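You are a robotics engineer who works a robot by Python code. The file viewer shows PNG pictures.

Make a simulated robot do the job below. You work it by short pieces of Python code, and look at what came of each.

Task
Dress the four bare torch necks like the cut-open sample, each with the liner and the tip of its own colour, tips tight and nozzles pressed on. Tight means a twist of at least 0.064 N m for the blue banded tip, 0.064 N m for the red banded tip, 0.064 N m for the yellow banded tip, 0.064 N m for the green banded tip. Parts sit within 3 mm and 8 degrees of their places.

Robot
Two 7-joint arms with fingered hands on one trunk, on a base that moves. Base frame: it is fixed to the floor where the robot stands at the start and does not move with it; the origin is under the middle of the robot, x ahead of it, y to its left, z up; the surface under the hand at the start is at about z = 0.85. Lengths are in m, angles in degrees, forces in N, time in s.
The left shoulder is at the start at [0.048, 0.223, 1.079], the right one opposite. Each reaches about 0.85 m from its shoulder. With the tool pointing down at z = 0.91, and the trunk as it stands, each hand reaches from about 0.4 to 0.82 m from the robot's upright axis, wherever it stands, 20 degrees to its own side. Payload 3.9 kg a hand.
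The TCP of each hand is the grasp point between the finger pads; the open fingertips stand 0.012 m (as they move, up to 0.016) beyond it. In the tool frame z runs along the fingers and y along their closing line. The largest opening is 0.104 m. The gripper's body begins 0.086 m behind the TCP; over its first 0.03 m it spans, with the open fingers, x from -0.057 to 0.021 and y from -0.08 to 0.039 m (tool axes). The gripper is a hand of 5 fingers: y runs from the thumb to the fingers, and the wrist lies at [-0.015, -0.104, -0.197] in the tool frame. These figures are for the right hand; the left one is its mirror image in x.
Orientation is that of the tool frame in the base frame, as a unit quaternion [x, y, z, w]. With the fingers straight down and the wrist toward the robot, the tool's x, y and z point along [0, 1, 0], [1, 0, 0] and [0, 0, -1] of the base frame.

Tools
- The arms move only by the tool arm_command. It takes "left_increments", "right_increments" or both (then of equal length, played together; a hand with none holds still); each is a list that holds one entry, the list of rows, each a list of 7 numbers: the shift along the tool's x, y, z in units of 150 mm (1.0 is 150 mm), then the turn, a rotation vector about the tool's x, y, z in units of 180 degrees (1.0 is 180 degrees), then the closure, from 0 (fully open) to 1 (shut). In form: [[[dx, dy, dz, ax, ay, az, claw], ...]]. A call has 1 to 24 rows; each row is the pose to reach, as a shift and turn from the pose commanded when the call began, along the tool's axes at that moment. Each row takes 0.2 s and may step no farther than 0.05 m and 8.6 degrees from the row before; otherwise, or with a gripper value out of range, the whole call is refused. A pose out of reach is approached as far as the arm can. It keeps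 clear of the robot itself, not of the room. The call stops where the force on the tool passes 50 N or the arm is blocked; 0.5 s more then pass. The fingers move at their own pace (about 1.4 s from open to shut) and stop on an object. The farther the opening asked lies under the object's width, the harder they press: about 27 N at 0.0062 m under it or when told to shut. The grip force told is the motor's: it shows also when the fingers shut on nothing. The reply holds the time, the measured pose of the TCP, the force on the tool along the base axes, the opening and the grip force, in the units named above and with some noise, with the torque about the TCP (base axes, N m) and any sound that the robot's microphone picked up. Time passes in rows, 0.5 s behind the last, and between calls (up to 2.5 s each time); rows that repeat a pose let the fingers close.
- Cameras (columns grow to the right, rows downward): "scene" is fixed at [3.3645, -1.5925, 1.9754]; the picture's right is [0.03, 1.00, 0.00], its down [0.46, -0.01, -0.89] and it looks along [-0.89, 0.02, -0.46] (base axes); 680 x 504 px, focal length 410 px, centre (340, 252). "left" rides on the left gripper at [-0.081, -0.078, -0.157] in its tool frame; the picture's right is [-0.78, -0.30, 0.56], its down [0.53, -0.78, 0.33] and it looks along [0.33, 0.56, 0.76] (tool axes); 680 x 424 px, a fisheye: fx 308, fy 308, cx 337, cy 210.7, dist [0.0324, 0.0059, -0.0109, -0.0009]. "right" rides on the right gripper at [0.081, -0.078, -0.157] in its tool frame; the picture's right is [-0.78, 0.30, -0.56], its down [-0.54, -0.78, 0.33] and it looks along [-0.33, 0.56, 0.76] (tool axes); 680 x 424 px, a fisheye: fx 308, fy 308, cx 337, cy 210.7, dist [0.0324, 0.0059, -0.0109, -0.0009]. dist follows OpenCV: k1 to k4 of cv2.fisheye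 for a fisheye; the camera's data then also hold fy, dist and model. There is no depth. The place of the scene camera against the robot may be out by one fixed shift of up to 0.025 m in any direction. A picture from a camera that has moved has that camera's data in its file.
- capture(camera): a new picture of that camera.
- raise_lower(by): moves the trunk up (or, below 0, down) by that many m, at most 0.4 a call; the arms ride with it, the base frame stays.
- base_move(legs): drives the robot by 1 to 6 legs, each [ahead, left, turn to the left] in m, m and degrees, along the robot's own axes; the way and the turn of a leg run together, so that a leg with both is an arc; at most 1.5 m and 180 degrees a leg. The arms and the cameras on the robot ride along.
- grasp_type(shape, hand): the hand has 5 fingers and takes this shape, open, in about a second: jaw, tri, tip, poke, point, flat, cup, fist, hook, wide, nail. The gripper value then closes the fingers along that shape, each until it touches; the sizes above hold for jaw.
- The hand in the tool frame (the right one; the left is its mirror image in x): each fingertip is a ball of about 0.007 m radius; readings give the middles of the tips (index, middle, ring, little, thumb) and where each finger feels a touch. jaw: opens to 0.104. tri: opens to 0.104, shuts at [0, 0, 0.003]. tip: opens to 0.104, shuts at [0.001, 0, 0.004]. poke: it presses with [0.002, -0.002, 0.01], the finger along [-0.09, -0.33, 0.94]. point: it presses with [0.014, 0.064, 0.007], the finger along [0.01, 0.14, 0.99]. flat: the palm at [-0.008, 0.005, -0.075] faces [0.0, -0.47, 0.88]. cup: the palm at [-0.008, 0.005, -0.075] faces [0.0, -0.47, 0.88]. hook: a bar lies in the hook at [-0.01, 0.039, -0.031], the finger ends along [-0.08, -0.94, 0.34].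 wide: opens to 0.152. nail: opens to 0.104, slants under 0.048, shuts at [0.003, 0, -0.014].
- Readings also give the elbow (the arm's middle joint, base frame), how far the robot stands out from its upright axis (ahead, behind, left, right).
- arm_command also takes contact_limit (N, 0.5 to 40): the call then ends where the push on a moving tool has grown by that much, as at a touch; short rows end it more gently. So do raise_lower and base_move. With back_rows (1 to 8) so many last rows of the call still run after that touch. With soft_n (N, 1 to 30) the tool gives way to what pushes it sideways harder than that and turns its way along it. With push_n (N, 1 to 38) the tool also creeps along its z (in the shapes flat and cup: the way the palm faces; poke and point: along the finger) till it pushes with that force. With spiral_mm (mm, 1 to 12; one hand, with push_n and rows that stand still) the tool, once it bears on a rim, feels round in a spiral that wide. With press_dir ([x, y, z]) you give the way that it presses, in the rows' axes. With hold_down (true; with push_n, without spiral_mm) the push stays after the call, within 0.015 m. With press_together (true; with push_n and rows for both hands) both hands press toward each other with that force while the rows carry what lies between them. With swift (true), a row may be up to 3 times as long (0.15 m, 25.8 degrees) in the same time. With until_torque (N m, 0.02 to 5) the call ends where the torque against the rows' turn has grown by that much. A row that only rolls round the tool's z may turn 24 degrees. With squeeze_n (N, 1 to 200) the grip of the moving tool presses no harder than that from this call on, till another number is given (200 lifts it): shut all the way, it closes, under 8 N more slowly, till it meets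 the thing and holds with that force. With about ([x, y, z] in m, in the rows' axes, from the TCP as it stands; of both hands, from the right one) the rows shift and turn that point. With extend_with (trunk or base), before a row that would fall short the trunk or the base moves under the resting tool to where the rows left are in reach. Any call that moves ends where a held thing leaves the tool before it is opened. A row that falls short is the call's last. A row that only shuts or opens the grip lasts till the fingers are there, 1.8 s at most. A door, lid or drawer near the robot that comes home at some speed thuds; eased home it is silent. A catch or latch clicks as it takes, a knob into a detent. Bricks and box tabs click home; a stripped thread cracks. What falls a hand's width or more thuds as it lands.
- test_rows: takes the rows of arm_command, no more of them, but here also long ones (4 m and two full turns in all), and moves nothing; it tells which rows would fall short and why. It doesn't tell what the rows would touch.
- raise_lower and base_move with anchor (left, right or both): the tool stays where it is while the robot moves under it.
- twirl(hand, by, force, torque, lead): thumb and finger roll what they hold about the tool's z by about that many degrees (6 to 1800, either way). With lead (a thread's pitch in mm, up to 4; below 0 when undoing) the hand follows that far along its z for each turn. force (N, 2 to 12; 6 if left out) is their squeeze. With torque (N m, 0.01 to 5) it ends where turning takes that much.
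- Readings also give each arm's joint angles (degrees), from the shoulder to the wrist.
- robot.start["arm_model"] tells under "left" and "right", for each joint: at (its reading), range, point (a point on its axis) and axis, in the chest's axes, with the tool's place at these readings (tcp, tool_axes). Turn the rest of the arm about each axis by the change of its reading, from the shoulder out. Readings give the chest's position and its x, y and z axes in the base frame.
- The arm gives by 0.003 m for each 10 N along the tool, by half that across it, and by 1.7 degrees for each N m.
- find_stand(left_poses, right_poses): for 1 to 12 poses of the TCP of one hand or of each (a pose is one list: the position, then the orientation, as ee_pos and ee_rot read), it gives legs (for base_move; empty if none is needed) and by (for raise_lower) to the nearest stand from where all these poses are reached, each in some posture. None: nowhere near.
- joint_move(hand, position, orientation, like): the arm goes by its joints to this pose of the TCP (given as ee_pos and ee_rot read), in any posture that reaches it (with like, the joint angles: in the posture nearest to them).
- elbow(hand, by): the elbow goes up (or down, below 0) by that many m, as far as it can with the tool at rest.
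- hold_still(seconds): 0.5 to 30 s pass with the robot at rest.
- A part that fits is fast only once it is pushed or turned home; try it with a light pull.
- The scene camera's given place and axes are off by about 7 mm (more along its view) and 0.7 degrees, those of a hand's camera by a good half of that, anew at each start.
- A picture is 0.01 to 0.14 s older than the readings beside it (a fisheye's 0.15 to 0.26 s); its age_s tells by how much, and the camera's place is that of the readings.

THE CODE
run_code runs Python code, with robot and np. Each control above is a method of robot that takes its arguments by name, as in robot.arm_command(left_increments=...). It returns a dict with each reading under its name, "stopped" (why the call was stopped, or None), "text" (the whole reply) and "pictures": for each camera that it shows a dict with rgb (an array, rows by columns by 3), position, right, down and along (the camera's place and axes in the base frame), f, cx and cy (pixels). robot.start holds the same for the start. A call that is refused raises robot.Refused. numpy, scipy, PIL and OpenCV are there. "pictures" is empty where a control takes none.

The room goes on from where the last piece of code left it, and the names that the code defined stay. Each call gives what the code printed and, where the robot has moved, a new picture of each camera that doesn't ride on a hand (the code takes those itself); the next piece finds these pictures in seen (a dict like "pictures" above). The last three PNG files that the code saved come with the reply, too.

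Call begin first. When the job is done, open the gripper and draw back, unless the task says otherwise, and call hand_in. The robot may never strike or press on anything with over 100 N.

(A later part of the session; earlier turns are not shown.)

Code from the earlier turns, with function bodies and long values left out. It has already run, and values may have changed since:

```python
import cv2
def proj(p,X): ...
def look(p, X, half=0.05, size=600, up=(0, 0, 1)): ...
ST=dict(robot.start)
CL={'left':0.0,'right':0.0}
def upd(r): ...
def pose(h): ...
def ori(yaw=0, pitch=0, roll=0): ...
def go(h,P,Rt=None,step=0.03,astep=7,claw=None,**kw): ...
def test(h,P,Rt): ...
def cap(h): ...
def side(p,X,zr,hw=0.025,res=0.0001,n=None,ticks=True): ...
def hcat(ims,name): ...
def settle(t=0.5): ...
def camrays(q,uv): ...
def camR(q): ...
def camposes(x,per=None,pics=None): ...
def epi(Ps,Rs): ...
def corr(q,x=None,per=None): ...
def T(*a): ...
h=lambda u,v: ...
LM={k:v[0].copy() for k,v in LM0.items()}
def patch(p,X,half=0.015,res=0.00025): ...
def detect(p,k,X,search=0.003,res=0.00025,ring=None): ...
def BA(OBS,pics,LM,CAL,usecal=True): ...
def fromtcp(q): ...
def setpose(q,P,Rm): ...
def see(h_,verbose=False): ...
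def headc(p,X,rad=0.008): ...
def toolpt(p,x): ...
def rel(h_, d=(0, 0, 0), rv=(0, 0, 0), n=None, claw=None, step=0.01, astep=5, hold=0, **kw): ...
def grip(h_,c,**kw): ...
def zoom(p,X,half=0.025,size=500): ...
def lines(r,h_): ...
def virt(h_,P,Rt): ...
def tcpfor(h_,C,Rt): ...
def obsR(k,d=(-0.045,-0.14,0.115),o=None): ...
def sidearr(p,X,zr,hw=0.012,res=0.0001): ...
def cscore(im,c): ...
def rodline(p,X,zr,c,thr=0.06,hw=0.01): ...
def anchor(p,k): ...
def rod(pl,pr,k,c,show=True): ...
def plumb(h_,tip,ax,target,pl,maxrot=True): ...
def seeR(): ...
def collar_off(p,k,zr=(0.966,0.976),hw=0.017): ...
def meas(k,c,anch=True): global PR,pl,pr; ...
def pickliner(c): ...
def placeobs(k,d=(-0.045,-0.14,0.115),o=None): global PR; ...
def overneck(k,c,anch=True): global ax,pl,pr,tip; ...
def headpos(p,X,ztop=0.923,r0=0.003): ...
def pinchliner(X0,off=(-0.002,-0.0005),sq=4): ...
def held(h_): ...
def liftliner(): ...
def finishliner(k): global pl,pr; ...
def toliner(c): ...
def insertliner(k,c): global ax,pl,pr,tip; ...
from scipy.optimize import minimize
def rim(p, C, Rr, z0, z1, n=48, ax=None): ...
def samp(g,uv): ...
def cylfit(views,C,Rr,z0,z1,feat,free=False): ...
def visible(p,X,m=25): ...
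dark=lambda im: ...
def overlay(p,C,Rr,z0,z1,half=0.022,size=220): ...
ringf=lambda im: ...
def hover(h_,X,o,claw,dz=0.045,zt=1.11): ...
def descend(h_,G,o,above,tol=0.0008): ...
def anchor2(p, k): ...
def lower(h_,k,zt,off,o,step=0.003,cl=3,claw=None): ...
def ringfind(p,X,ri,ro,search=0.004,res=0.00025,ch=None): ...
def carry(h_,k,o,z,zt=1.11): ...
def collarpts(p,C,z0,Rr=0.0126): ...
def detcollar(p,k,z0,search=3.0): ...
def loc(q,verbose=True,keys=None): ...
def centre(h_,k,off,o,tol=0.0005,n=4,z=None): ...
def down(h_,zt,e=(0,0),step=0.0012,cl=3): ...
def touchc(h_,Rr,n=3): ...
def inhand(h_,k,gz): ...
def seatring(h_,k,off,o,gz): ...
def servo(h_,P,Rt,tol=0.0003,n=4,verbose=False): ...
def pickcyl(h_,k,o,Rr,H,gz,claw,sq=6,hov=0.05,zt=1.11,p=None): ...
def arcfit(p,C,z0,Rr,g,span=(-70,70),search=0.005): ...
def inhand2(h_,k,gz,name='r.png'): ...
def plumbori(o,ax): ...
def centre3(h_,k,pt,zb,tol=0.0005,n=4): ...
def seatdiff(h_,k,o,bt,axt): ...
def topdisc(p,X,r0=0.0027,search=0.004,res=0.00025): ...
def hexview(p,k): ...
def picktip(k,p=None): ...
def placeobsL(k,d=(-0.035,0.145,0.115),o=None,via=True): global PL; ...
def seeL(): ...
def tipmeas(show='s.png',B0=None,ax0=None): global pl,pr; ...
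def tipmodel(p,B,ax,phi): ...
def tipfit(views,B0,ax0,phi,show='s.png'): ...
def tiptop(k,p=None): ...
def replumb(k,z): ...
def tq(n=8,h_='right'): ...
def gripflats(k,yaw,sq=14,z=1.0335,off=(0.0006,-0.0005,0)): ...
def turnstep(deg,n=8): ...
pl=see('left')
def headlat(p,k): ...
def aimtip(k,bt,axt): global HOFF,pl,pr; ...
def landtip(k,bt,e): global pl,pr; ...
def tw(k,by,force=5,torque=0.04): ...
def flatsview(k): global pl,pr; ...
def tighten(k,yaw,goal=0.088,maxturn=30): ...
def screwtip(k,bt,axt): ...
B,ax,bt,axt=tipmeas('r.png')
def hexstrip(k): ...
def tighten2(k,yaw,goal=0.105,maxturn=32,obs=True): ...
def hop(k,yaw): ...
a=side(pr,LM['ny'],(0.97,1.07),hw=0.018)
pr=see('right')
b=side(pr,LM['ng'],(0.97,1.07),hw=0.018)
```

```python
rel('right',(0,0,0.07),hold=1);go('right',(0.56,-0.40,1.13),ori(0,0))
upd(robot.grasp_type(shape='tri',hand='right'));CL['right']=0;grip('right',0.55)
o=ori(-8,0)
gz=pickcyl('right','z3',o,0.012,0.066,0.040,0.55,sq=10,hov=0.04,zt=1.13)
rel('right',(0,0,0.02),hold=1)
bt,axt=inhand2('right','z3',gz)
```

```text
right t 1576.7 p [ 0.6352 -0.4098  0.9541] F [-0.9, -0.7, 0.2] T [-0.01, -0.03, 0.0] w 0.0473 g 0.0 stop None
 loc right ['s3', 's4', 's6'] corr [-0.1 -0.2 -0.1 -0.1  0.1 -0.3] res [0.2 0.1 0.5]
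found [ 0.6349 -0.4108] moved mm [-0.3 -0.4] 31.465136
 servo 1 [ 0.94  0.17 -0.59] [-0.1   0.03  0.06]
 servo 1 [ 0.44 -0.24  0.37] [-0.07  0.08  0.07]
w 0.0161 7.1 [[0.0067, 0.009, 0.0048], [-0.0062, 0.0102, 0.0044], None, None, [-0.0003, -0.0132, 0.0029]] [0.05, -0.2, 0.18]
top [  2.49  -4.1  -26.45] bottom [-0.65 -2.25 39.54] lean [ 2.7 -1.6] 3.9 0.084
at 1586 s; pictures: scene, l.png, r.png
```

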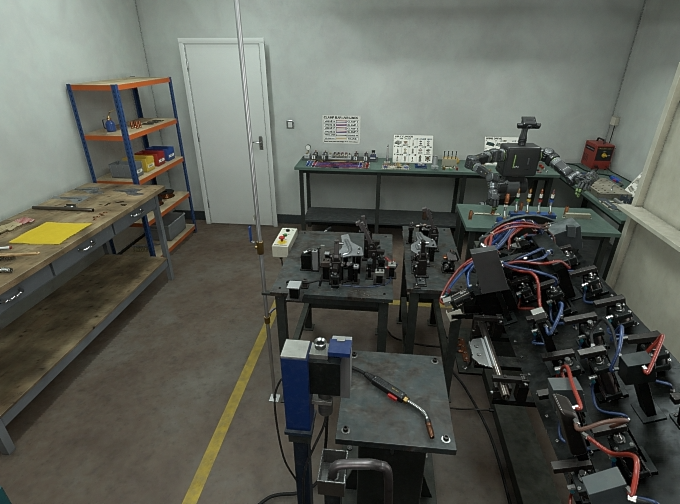

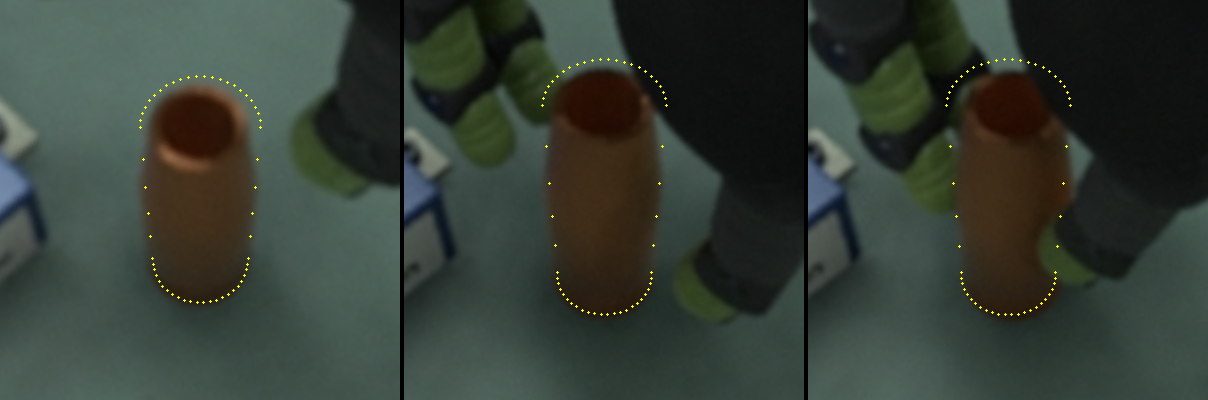

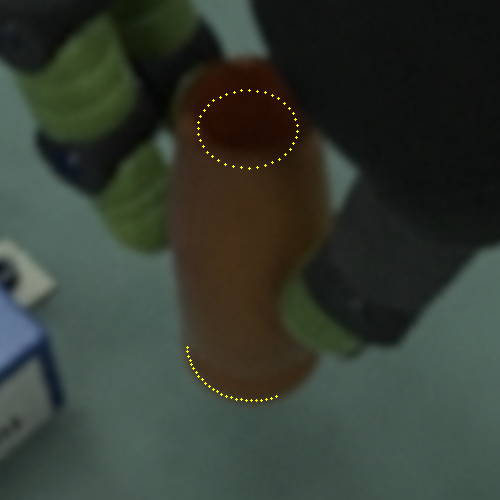

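```python
def nozmodel(p,B,ax):
    ax=ax/np.linalg.norm(ax);v=B+0.02*ax-p['position'];s=np.cross(v,ax);s/=np.linalg.norm(s);f=np.cross(ax,s);pts=[];nr=[];own=p['own'];sd=1 if p['hand']=='right' else -1
    for sg in(-1,1):
        zs=list(np.linspace(0.001,0.024,10))+([] if own else list(np.linspace(0.05,0.064,8)))
        if own: zs=(list(np.linspace(0.001,0.006,3)) if sg==sd else zs)+list(np.linspace(0.046,0.056,5))
        for z in zs: pts.append(B+z*ax+sg*s*(0.0122 if z<0.042 else 0.0122-(z-0.042)/0.024*0.0027));nr.append(sg*s)
    for a in np.radians(np.linspace(-75,75,15)):
        d=-np.cos(a)*f+np.sin(a)*s;pts.append(B+0.0122*d);nr.append(d-ax*0.5)
    return np.array(pts),np.array(nr)
def nozmeas(h_,gz,k,show='r.png',B0=None,ax0=None):
    global pl,pr,PO
    pr=see('right');pl=see('left');PO=pr if h_=='right' else pl;T0,Rt=PO['T'];views=[pl,pr];gs=[]
    for p in views:
        p['own']=p['hand']==h_;im=cv2.GaussianBlur(p['rgb'],(0,0),0.5).astype(float);gs.append((im[...,0]-im[...,1])/im.sum(2).mean())
    B0=T0+Rt.apply([0,-0.001,gz] if B0 is None else B0);ax0=Rt.apply([0,0,-1.] if ax0 is None else ax0)
    unpack=lambda x:(B0+x[:3]*1e-3-np.r_[np.radians(x[3:5]),0]*0.03,ax0+np.r_[np.radians(x[3:5]),0])
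    def f(x,w):
        B,ax=unpack(x);t=0
        for p,g in zip(views,gs):
            P,Nn=nozmodel(p,B,ax);u=proj(p,P);d=proj(p,P+Nn*0.0005)-u;d/=np.linalg.norm(d,axis=1)[:,None]
            t+=np.sqrt(np.clip(samp(g,u-w*d)-samp(g,u+w*d),0,1)+0.02).sum()
        return -t+0.05*x[2]**2
    x=np.zeros(5)
    for w,st in((3,1.0),(1.5,0.5),(1.0,0.3)):
        x=minimize(f,x,args=(w,),method='Nelder-Mead',options=dict(initial_simplex=np.vstack([x,x+st*np.diag([1,1,1,2,2])]),xatol=0.02,fatol=1e-3)).x
    B,ax=unpack(x);ax/=np.linalg.norm(ax);ims=[]
    for p in views:
        v=look(p,B+ax*0.015,0.055,560);o_=v['rgb'].copy()
        for u in proj(v,nozmodel(p,B,ax)[0]): cv2.circle(o_,(int(round(u[0])),int(round(u[1]))),1,(255,255,0),-1)
        ims.append(o_)
    hcat(ims,show);bt,axt=Rt.inv().apply(B-T0),Rt.inv().apply(ax)
    print('foot in tool',np.round(bt*1000,2),'lean in tool',np.round(np.degrees(axt[:2]),2),'foot-neck',np.round((B-LM[k])*1000,1));return bt,axt
ON=ori(25,0)
p0=pose('right')[0];go('right',[p0[0]-0.02,p0[1]-0.01,1.14],step=0.02)
p=carry('right','ng',ON,1.072+gz,zt=1.14)
go('left',pose('left')[0]+[0,0,0.05]);placeobsL('ng',(-0.035,0.155,0.15),via=True)
bt,axt=nozmeas('right',gz,'ng')
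```

```text
servo 1 [0.87 0.08 1.01] [ 0.02 -0.2   0.23]
[ 0.7033 -0.1126  1.1005] every row is in reach
left t 1600.3 p [ 0.7013 -0.1135  1.1013] F [0.2, 0.4, 0.4] T [0.02, 0.02, 0.01] w 0.0161 g 0.0 stop None
elbow [0.3349, 0.2147, 1.0766]
 loc left ['s4', 'cg'] corr [-0.5 -0.4  0.2 -0.4  0.4 -0.4] res [0.3 0.2]
foot in tool [-1.56 -2.3  40.08] lean in tool [0.89 1.33] foot-neck [-2.7 -3.  45.9]
at 1600 s; pictures: scene, r.png
```

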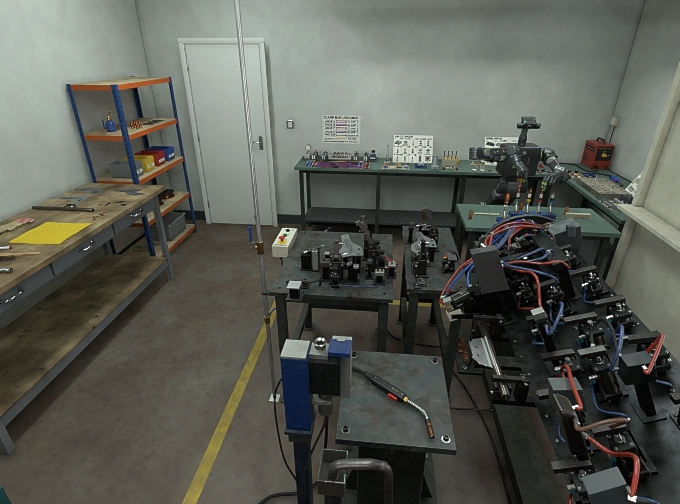

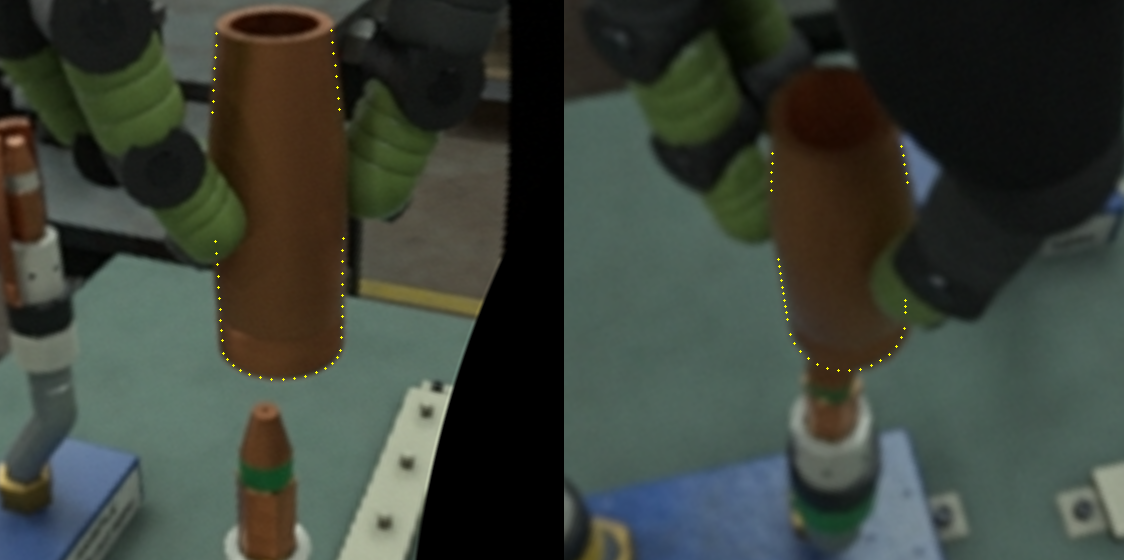

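```python
def nozview(k):
    global pl,pr
    pl=see('left');pr=see('right');return [side(pl,LM[k],(0.965,1.095),res=0.00018,hw=0.022),side(pr,LM[k],(0.965,1.095),res=0.00018,hw=0.022)]
def lowernoz(h_,k,o,bt,axt):
    o2=plumbori(o,axt);p=see(h_);G=np.r_[LM[k][:2],1.062]-o2.apply(bt)
    rel(h_,G-p['T'][0],np.degrees((o2*p['T'][1].inv()).as_rotvec()),hold=2,step=0.004,astep=2)
    centre3(h_,k,bt,1.062,0.001,3)
    r=down(h_,1.023+bt[2],step=0.003)
    if r['stopped']: hcat(nozview(k),'s.png');raise Exception('stop1')
    p,e=centre3(h_,k,bt,1.022,0.0006,4);ims=nozview(k)
    r=down(h_,1.006+bt[2],step=0.001,cl=4)
    if not r['stopped']:
        d=np.clip(np.array(r[h_+'_mean force'][:2])*0.0003,-0.001,0.001);r=down(h_,0.991+bt[2],d,step=0.001,cl=4)
    ims+=nozview(k);hcat(ims,'s.png');zb=toolpt(pr if h_=='right' else pl,bt)[2];print('foot at',zb);lines(r,h_);return zb
zb=lowernoz('right','ng',ON,bt,axt)
```

```text
centre [-1.87  1.83  0.47]
  centre [-1.54 -0.94 -0.22]
  centre [0.09 0.18 0.84]
  down z 1.0657 F [-0.11, -0.24, -0.85] [-0.1, 0.7, -0.4] None
  centre [ 0.34 -1.29 -3.12]
  centre [ 0.35 -0.88  0.45]
  centre [ 0.07 -0.56 -0.52]
  down z 1.0471 F [-0.66, -0.23, 3.37] [-0.5, 0.1, -0.3] stopped in row 19 (r
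foot at 1.0074356032704104
time: 1612.7
right_ee_pos: [0.5639, -0.2138, 1.0471]
right_ee_rot: [0.539, 0.842, 0.014, 0.0]
right_ft_force: [-0.5, 0.1, -0.3]
right_mean force: [-0.66, -0.23, 3.37]
right_wrist_torque: [0.0, -0.03, 0.02]
right_width: 0.0144
right_finger_force: 9.7
right_shape: tri
right_fingertips: [[0.0088, 0.0127, 0.0043], [-0.0096, 0.0147, 0.0043], [-0.0253, -0.0039, -0.0659], [-0.037, -0.0061, -0.071], [-0.0003, -0.0196, 0.0028]]
right_touch: [[0.0069, 0.0095, 0.0048], [-0.006, 0.0089, 0.0038], -, -, [-0.0003, -0.0136, 0.0028]]
right_joint angles: [102.9, 51.6, -91.0, 94.6, 84.4, -60.1, 21.6]
right_elbow: [0.239, -0.4689, 1.2069]
right joints allow a turn about the tool's z of: [160.0, -100.0]
stopped in row 19 (right hand): the force on the tool changed by as much as was asked; the commanded pose now lies on the row's line, as far along as the tool got
at 1613 s; pictures: scene, s.png
```

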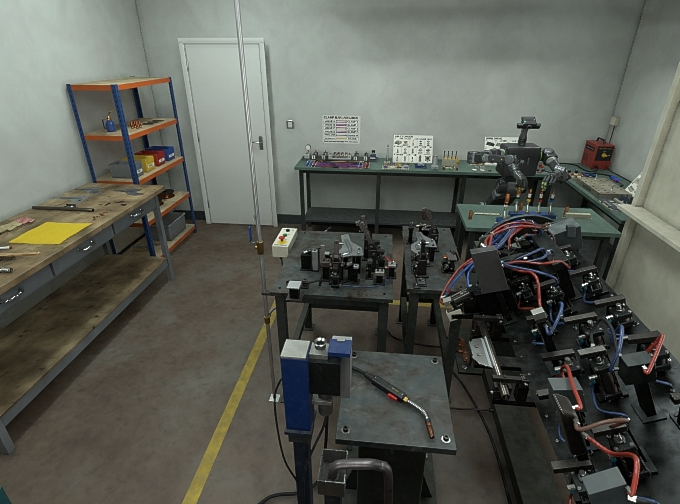

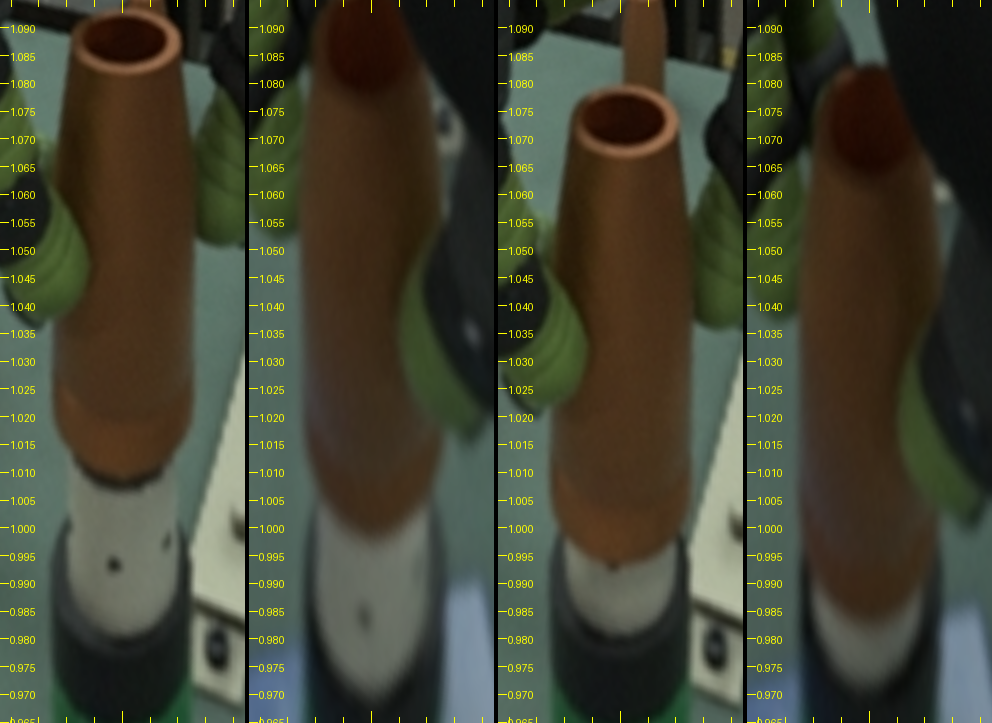

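```python
grip('right',1.0,squeeze_n=20)
for i in range(5):
    r=rel('right',(0,0,-0.003),step=0.0007,hold=3,contact_limit=15);print(pose('right')[0],r.get('right_mean force'),r['right_ft_force'],r['right_finger_force'],r.get('right_touch'),r['stopped'],[l for l in r['text'].split('\n') if not l.startswith(('left','right','chest','stands','trunk','robot x','time'))])
    if r['stopped'] or r['right_ft_force'][2]>22: break
hcat(nozview('ng'),'s.png')
```

```text
[ 0.5636 -0.214   1.0465] [-0.61, -0.91, 4.24] [-1.9, -0.2, 4.8] 20.4 [[0.0079, 0.0091, 0.0035], [-0.0079, 0.0091, 0.0044], None, None, [0.0001, -0.014, 0.0031]] None []
[ 0.5632 -0.2132  1.042 ] [-0.19, -0.84, 2.96] [-0.1, -0.8, 3.3] 19.7 [[0.0076, 0.009, 0.0049], [-0.0076, 0.0086, 0.0039], None, None, [-0.0003, -0.0137, 0.003]] None []
[ 0.5639 -0.2143  1.0388] [-0.06, -0.16, 3.69] [0.2, 0.0, 3.1] 20.1 [[0.0062, 0.0094, 0.0041], [-0.0079, 0.0095, 0.0045], None, None, [-0.0013, -0.0144, 0.0031]] None []
[ 0.5636 -0.2128  1.039 ] [-0.54, -0.74, 7.48] [-0.3, -1.0, 7.7] 20.1 [[0.0048, 0.0098, 0.0036], [-0.0072, 0.0091, 0.0051], None, None, [-0.0021, -0.0137, 0.0027]] None []
[ 0.5634 -0.2142  1.0382] [-1.16, -0.26, 9.98] [-1.3, -0.4, 9.2] 20.1 [[0.007, 0.0089, 0.0045], [-0.0075, 0.0088, 0.0046], None, None, [0.0005, -0.014, 0.0028]] None []
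at 1623 s; pictures: scene, s.png
```

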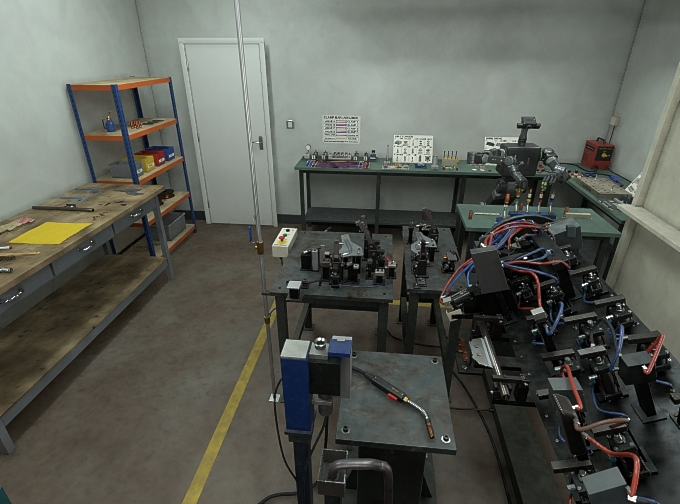

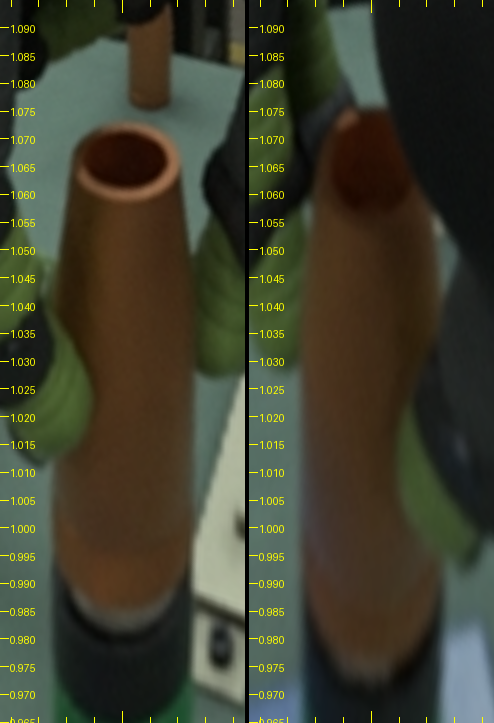

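```python
def extra(r): return [l for l in r['text'].split('\n') if not l.startswith(('left','right','chest','stands','trunk','robot x','time'))]
for i in range(7):
    r=rel('right',(0,0,-0.0025),step=0.0007,hold=3,contact_limit=15);print(pose('right')[0],r.get('right_mean force'),r['right_ft_force'],r['right_finger_force'],r.get('right_touch'),extra(r))
    if r['stopped'] or r['right_ft_force'][2]>22: break
hcat(nozview('ng'),'s.png')
```

```text
[ 0.5641 -0.2151  1.0379] [-0.79, -0.08, 11.54] [-0.4, 0.3, 10.8] 19.7 [[0.0066, 0.0092, 0.0045], [-0.0069, 0.0088, 0.005], None, None, [-0.0003, -0.0138, 0.0031]] []
[ 0.5643 -0.2148  1.0373] [-0.25, -1.02, 13.95] [-1.3, -0.1, 14.1] 20.5 [[0.0064, 0.0093, 0.0046], [-0.0074, 0.0091, 0.0039], None, None, [-0.0003, -0.0142, 0.0034]] []
[ 0.5635 -0.2158  1.0319] [-1.4, -0.84, 10.83] [-0.7, -0.6, 10.8] 20.5 [[0.0074, 0.0086, 0.0044], [-0.0067, 0.0089, 0.0038], None, None, [0.0003, -0.014, 0.0024]] ['heard: snap']
[ 0.5633 -0.2147  1.0307] [-1.45, -0.91, 13.14] [-1.5, -1.6, 13.4] 20.0 [[0.0072, 0.0083, 0.0039], [-0.006, 0.0091, 0.003], None, None, [0.0, -0.0139, 0.0025]] []
[ 0.5633 -0.2146  1.0304] [-0.84, -2.16, 16.24] [-0.3, -2.0, 16.4] 20.4 [[0.0073, 0.0096, 0.0037], [-0.0071, 0.0086, 0.0039], None, None, [0.0001, -0.0141, 0.0032]] []
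[ 0.5653 -0.214   1.0296] [0.28, -2.86, 19.44] [-0.2, -3.2, 18.6] 19.9 [[0.0066, 0.0092, 0.0045], [-0.0046, 0.0091, 0.0059], None, None, [-0.0002, -0.0139, 0.0036]] []
[ 0.5654 -0.214   1.0291] [0.98, -2.6, 21.79] [1.0, -2.7, 21.5] 20.3 [[0.0071, 0.0096, 0.0039], [-0.0054, 0.0085, 0.0058], None, None, [-0.0002, -0.0145, 0.0034]] []
at 1634 s; pictures: scene, s.png
```

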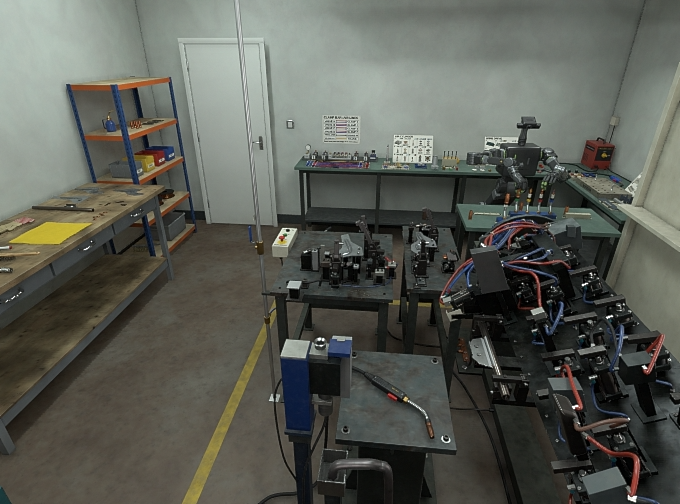

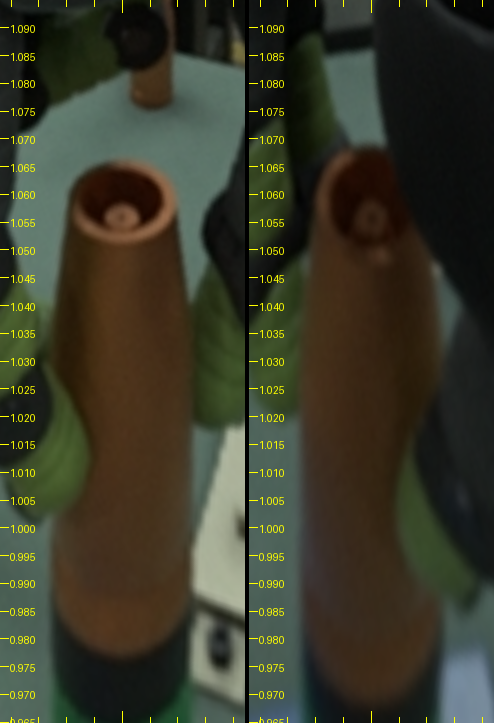

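```python
def pulltest(h_,k):
    for i in range(14):
        F=ST[h_+'_mean force'][2] if (h_+'_mean force') in ST['text'] else ST[h_+'_ft_force'][2]
        if F<-2.0: break
        r=rel(h_,(0,0,0.004 if F>6 else 0.0015),step=0.001,hold=3)
    print('pull',r.get(h_+'_mean force'),pose(h_)[0],extra(r));ims=nozview(k)
    grip(h_,0.6);rel(h_,(0,0,0.06),hold=1);hcat(ims+nozview(k),'s.png')
pulltest('right','ng')
```

```text
pull [2.53, 1.05, -4.22] [ 0.563  -0.2138  1.032 ] []
at 1647 s; pictures: scene, s.png
```

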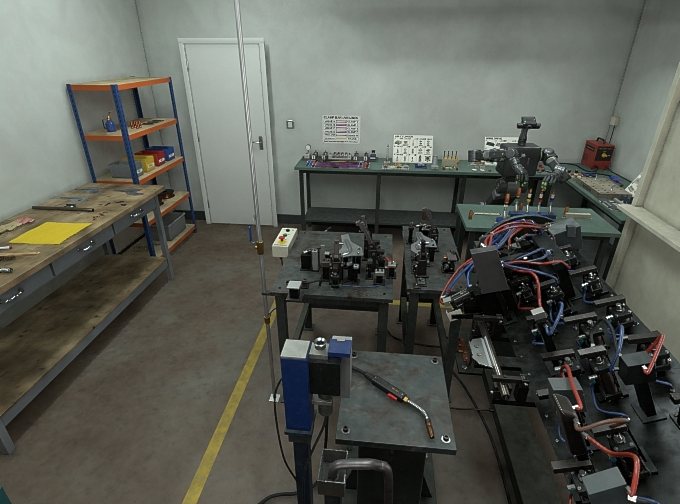

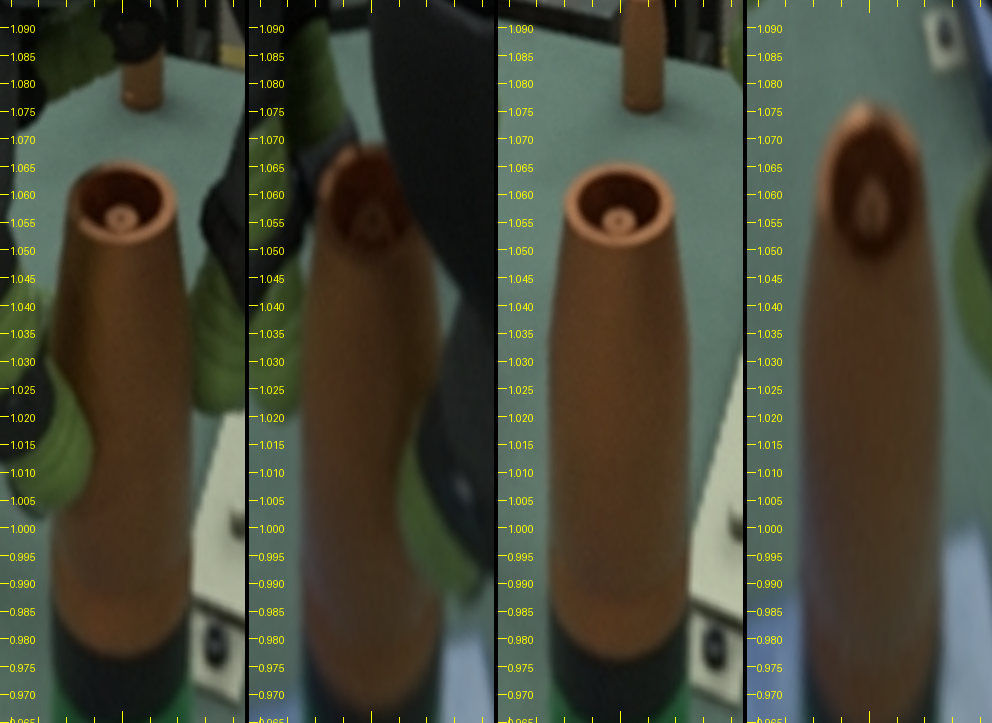

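```python
placeobsL('ny',(-0.035,0.155,0.15),via=False)
gz=pickcyl('right','z4',ori(-15,0),0.012,0.066,0.040,0.55,sq=10,hov=0.04,zt=1.13)
p0=pose('right')[0];go('right',[p0[0],p0[1],1.14],step=0.02)
p=carry('right','ny',ON,1.072+gz,zt=1.14)
bt,axt=nozmeas('right',gz,'ny')
```

```text
[ 0.7146 -0.0333  1.1002] every row is in reach
left t 1649.3 p [ 0.7124 -0.0335  1.1037] F [1.1, -0.1, -0.9] T [-0.03, 0.0, -0.01] w 0.0161 g 0.1 stop None
elbow [0.3312, 0.2634, 1.0692]
 loc left ['cy', 'cg'] corr [ 0.1  0.6 -0.1  0.3 -0.   0.2] res [0.6 0.4]
right t 1656.0 p [ 0.6353 -0.572   0.9548] F [0.4, -0.2, -0.3] T [0.0, 0.01, 0.0] w 0.0459 g 0.1 stop None
 loc right ['s5', 's6'] corr [-0.  -0.1  0.1 -0.1  0.   0.5] res [0.6 0.6]
found [ 0.6329 -0.5708] moved mm [-0.3 -0.1] 19.353638
 servo 1 [-1.11  0.35 -0.47] [-0.21 -0.05  0.09]
 servo 0 [-0.39 -0.38 -1.38] [-0.14  0.01  0.08]
w 0.0168 7.4 [[0.0068, 0.0111, 0.0029], [-0.0059, 0.0091, 0.0036], None, None, [0.0007, -0.0138, 0.0028]] [-0.03, 0.17, 0.4]
 servo 2 [-0.58  0.01 -0.71] [0.03 0.24 0.  ]
foot in tool [-0.43 -1.3  39.76] lean in tool [-0.79  0.83] foot-neck [-0.5 -1.1 49.7]
at 1676 s; pictures: scene, l.png, r.png
```

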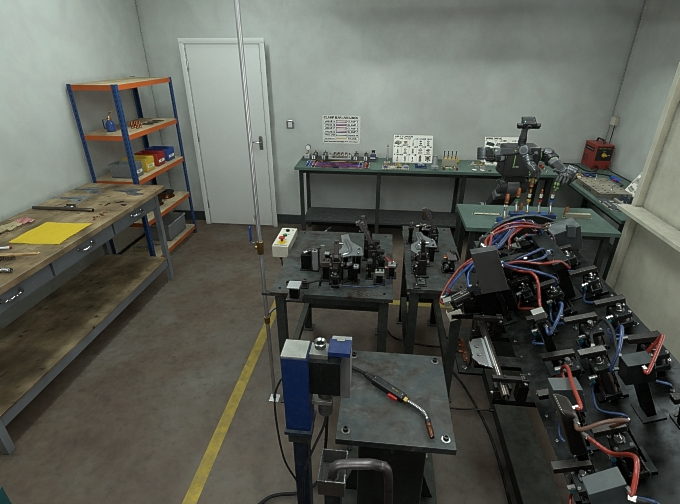

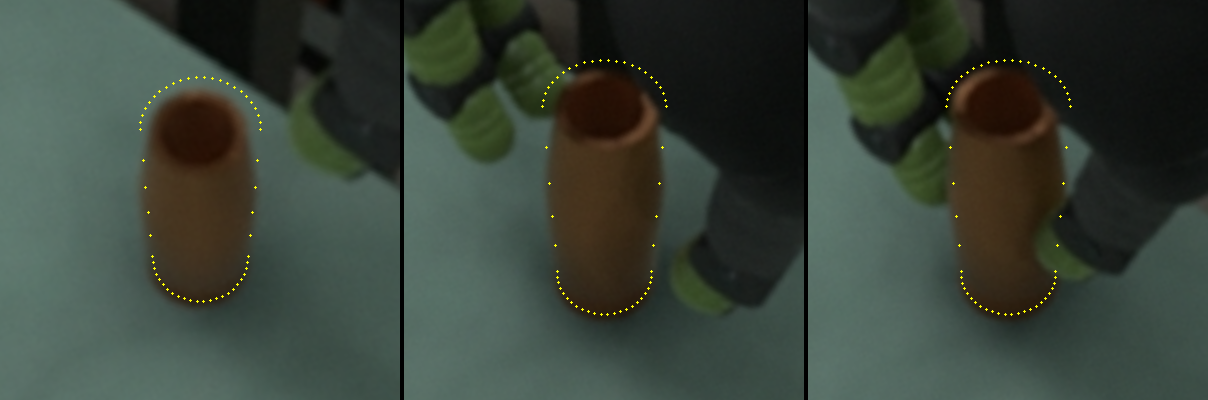

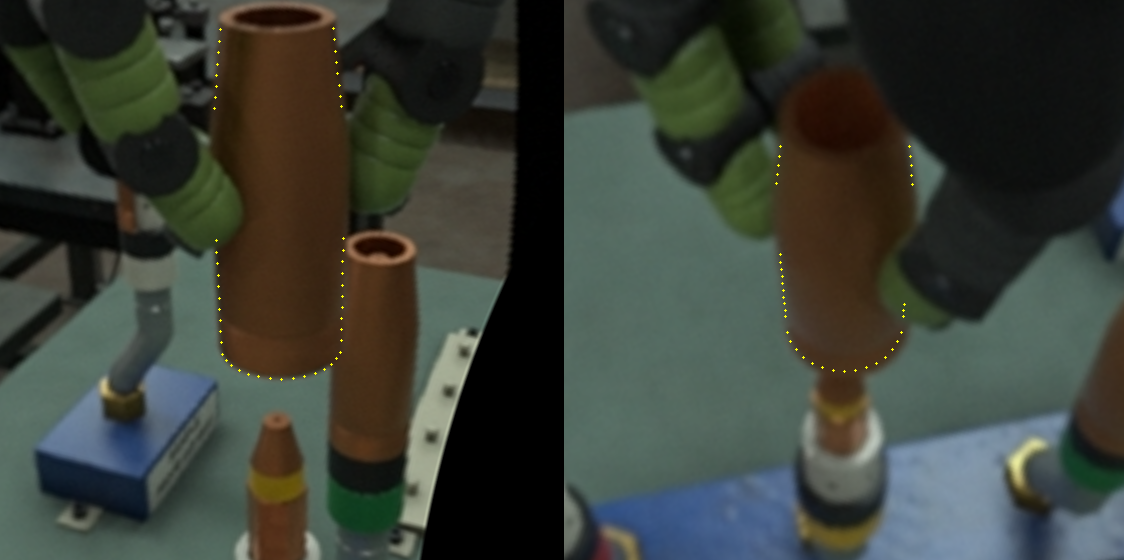

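```python
def pressnoz(h_,k,bt):
    grip(h_,1.0,squeeze_n=20);snap=False
    for i in range(16):
        F=np.array(ST.get(h_+'_mean force',[0,0,0]));d=np.clip(F[:2]*0.0002,-0.0005,0.0005)
        r=rel(h_,(d[0],d[1],-0.0028),step=0.0007,hold=3,contact_limit=15);x=extra(r);print(pose(h_)[0],r.get(h_+'_mean force'),x)
        snap=snap or any('snap' in l for l in x)
        if r['stopped'] or r[h_+'_ft_force'][2]>(16 if snap else 26): break
    print('foot at',toolpt(see(h_),bt)[2],'snap',snap)
    if not snap: hcat(nozview(k),'s.png');raise Exception('no snap')
    pulltest(h_,k)
def lowernoz(h_,k,o,bt,axt):
    o2=plumbori(o,axt);p=see(h_);G=np.r_[LM[k][:2],1.062]-o2.apply(bt)
    rel(h_,G-p['T'][0],np.degrees((o2*p['T'][1].inv()).as_rotvec()),hold=2,step=0.004,astep=2)
    centre3(h_,k,bt,1.062,0.001,3)
    r=down(h_,1.023+bt[2],step=0.003)
    if r['stopped']: hcat(nozview(k),'s.png');raise Exception('stop1')
    p,e=centre3(h_,k,bt,1.022,0.0006,4);ims=nozview(k)
    r=down(h_,1.006+bt[2],step=0.001,cl=4)
    ims+=nozview(k);hcat(ims,'l.png');zb=toolpt(pr if h_=='right' else pl,bt)[2];print('foot at',zb)
    if zb>1.012: raise Exception('on rim')
    settle()
lowernoz('right','ny',ON,bt,axt);pressnoz('right','ny',bt)
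```

```text
centre [ 0.48 -0.41  0.06]
  down z 1.0628 F [0.29, 0.09, -0.77] [0.1, -0.2, -0.6] None
  centre [ 0.72 -0.11 -0.63]
  centre [ 0.47 -0.57 -0.15]
  centre [-0.13  0.2   0.08]
  down z 1.0477 F [0.26, 0.12, 2.81] [-0.5, 0.0, 3.7] None
foot at 1.0076296879296505
[ 0.574  -0.1363  1.0454] [-0.47, 0.1, 3.5] []
[ 0.5763 -0.1367  1.0418] [1.0, -0.09, 3.08] []
[ 0.5757 -0.1362  1.0409] [-0.61, -0.14, 5.89] []
[ 0.5758 -0.1353  1.0379] [-0.29, -0.27, 8.71] []
[ 0.575  -0.1359  1.0389] [-0.48, -0.2, 11.48] []
[ 0.5758 -0.1351  1.0375] [-1.42, -0.58, 13.65] []
[ 0.5756 -0.1348  1.033 ] [0.43, -0.39, 11.1] []
[ 0.5752 -0.1353  1.0312] [-1.35, -0.49, 11.55] ['heard: snap']
[ 0.5748 -0.1353  1.0309] [0.2, -0.24, 14.43] []
[ 0.5749 -0.1356  1.0291] [-1.95, -0.69, 17.63] []
foot at 0.9893068959103127 snap True
pull [2.33, 0.07, -3.01] [ 0.5752 -0.1365  1.0319] []
at 1716 s; pictures: scene, l.png, s.png
```

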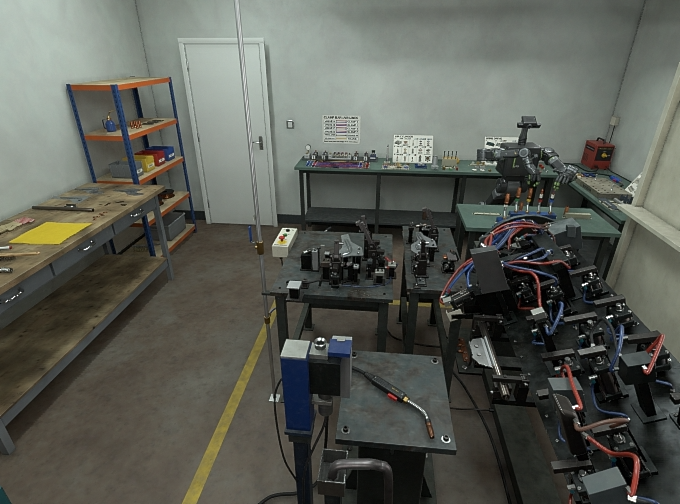

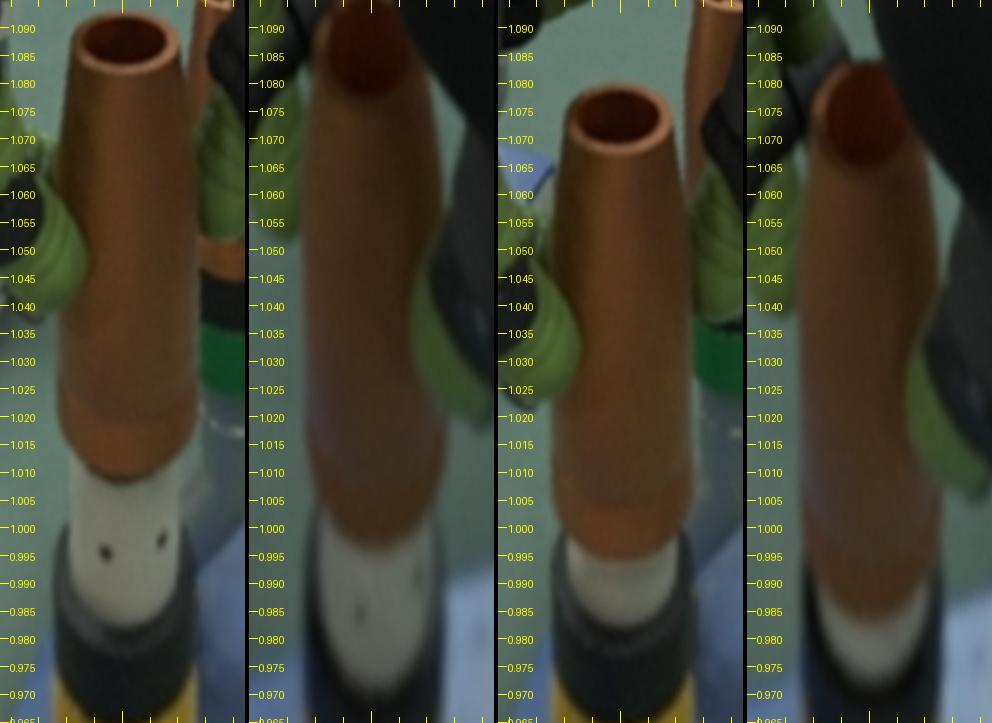

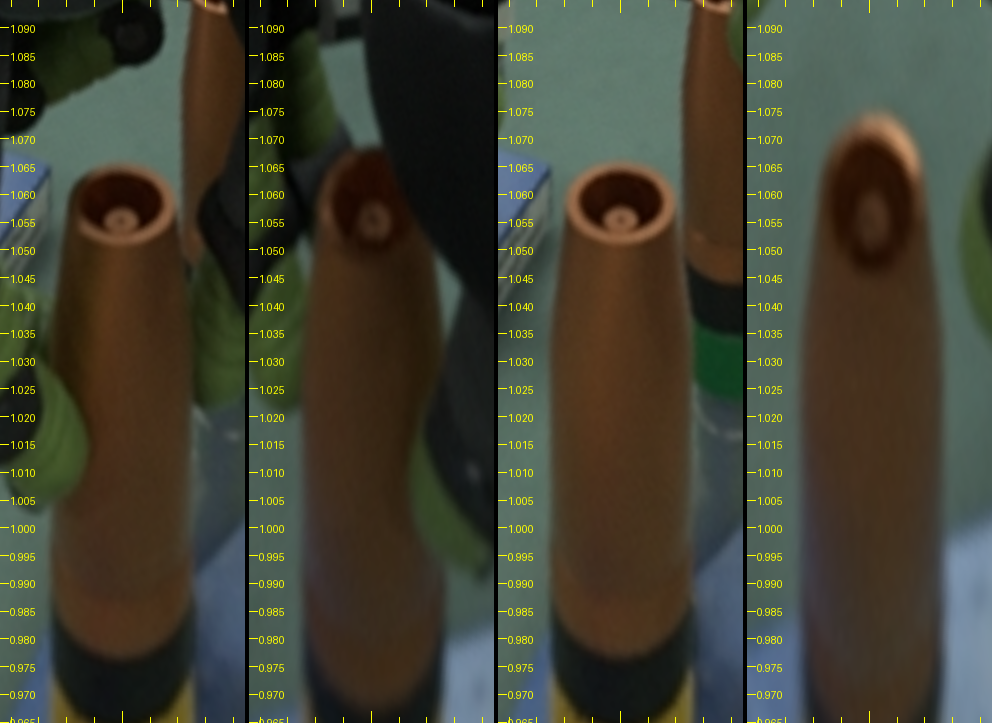

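```python
placeobsL('nr',(-0.035,0.155,0.15),via=False)
o=ori(30,0)
for z in(1.13,0.889): print(test('right',np.r_[LM['z2'][:2],z],o).split('\n')[0][:200])
gz=pickcyl('right','z2',o,0.012,0.066,0.040,0.55,sq=10,hov=0.04,zt=1.13)
p0=pose('right')[0];go('right',[p0[0],p0[1],1.13],step=0.02)
p=carry('right','nr',ON,1.072+gz,zt=1.13)
bt,axt=nozmeas('right',gz,'nr')
```

```text
[0.7255 0.0458 1.1002] every row is in reach
left t 1718.2 p [0.7248 0.0472 1.0988] F [0.3, 1.7, 0.1] T [-0.01, 0.0, -0.01] w 0.0161 g 0.0 stop None
elbow [0.3216, 0.2981, 1.0727]
 loc left ['cb', 'cr', 'cy'] corr [-0.1  0.1  0.  -0.1  0.1  0.4] res [0.4 0.4 0.1]
every row is in reach
every row is in reach
right t 1723.0 p [ 0.4655 -0.1284  0.9518] F [0.8, 0.3, -1.1] T [-0.01, -0.01, 0.04] w 0.0453 g 0.1 stop None
 loc right ['s1', 's4', 'cb', 'cr'] corr [-0.  -0.3 -0.1  0.4  0.1 -0.2] res [0.7 0.7 0.4 0.6]
found [ 0.4663 -0.1283] moved mm [ 1.1 -0.8] 35.93889
 servo 1 [0.62 0.55 0.18] [ 0.07 -0.02  0.06]
 servo 2 [ 0.19  0.72 -0.78] [ 0.12 -0.    0.07]
w 0.0165 7.0 [[0.0059, 0.011, 0.0035], [-0.007, 0.01, 0.0049], None, None, [-0.0002, -0.0136, 0.0031]] [-0.28, -0.08, 0.26]
 servo 2 [ 0.08 -0.13  0.32] [-0.14  0.18  0.13]
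foot in tool [-1.09  0.14 41.07] lean in tool [ 1.12 -0.77] foot-neck [ 0.6 -0.8 46.9]
at 1742 s; pictures: scene, l.png, r.png
```

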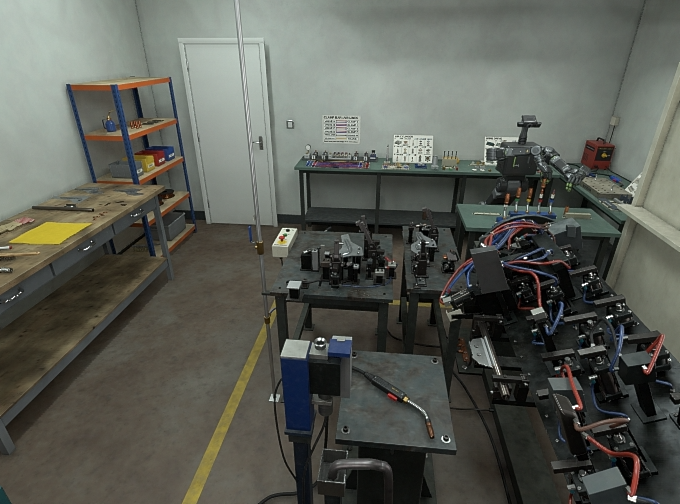

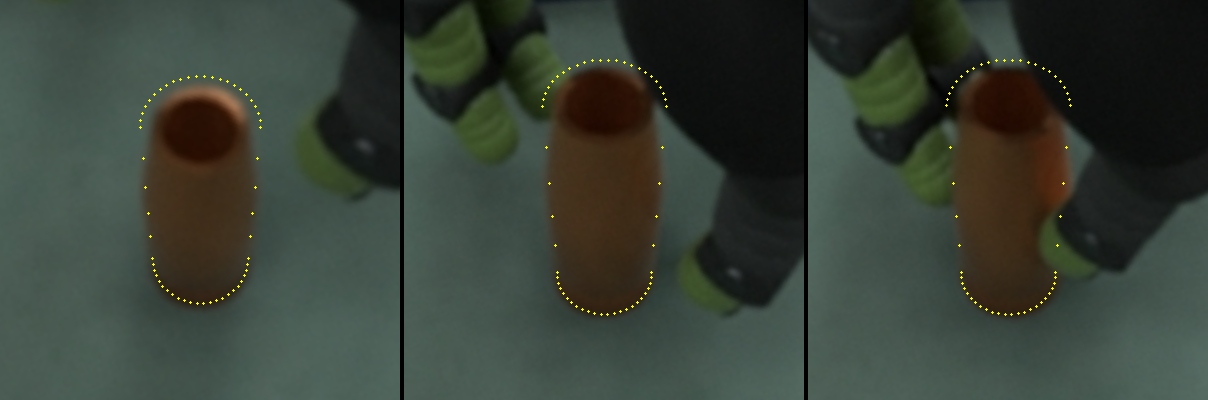

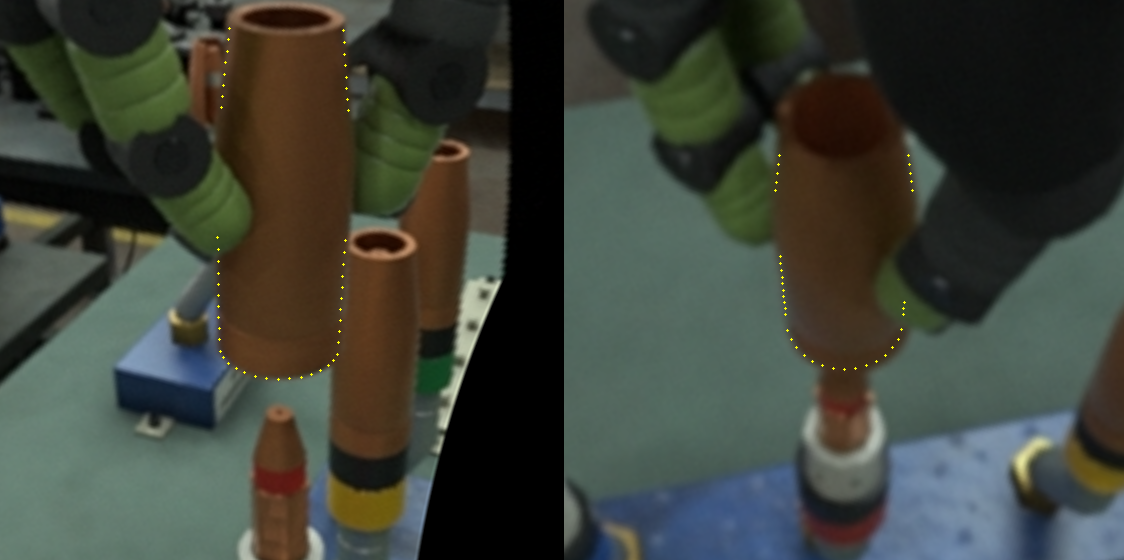

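```python
lowernoz('right','nr',ON,bt,axt);pressnoz('right','nr',bt)
```

```text
centre [-0.47 -1.05  1.15]
  centre [0.25 0.9  0.04]
  down z 1.0633 F [-0.17, -0.2, -1.32] [-0.1, 0.6, -0.9] None
  centre [ 0.    0.46 -1.04]
  down z 1.056 F None [-0.3, -0.2, 1.7] stopped in row 12 (r
foot at 1.015710059953354
Traceback (most recent call last):
  File "code108", line 2, in <module>
    lowernoz('right','nr',ON,bt,axt);pressnoz('right','nr',bt)
    ~~~~~~~~^^^^^^^^^^^^^^^^^^^^^^^^
  File "code106", line 21, in lowernoz
    if zb>1.012: raise Exception('on rim')
                 ^^^^^^^^^^^^^^^^^^^^^^^^^
Exception: on rim
at 1750 s; pictures: scene, l.png
```

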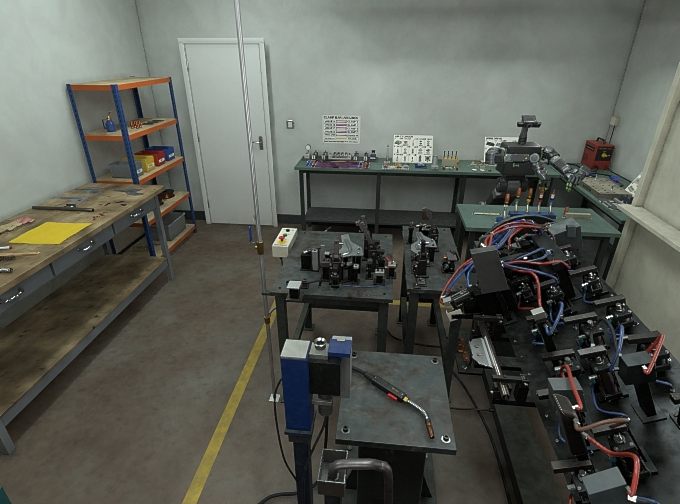

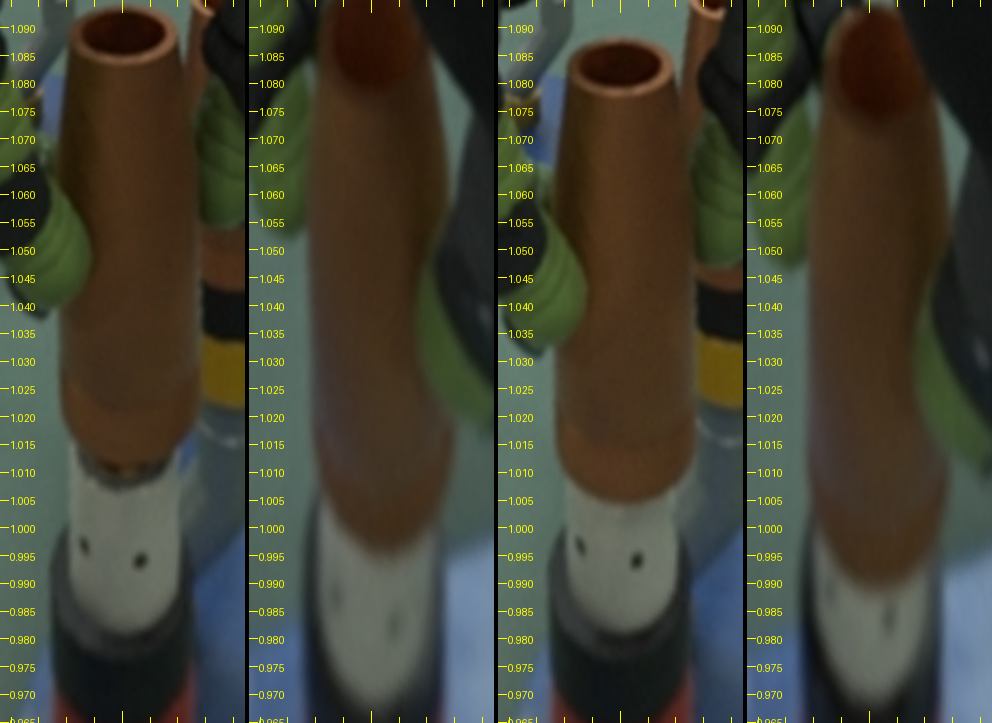

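```python
rel('right',(0,0,0.012),step=0.003,hold=2)
bt2,axt2=nozmeas('right',gz,'nr',B0=bt+[0,-0.001,0],ax0=axt)
```

```text
foot in tool [-0.79 -0.64 42.5 ] lean in tool [-0.19  0.35] foot-neck [-1.2 -1.1  1.1]
at 1751 s; pictures: scene, r.png
```

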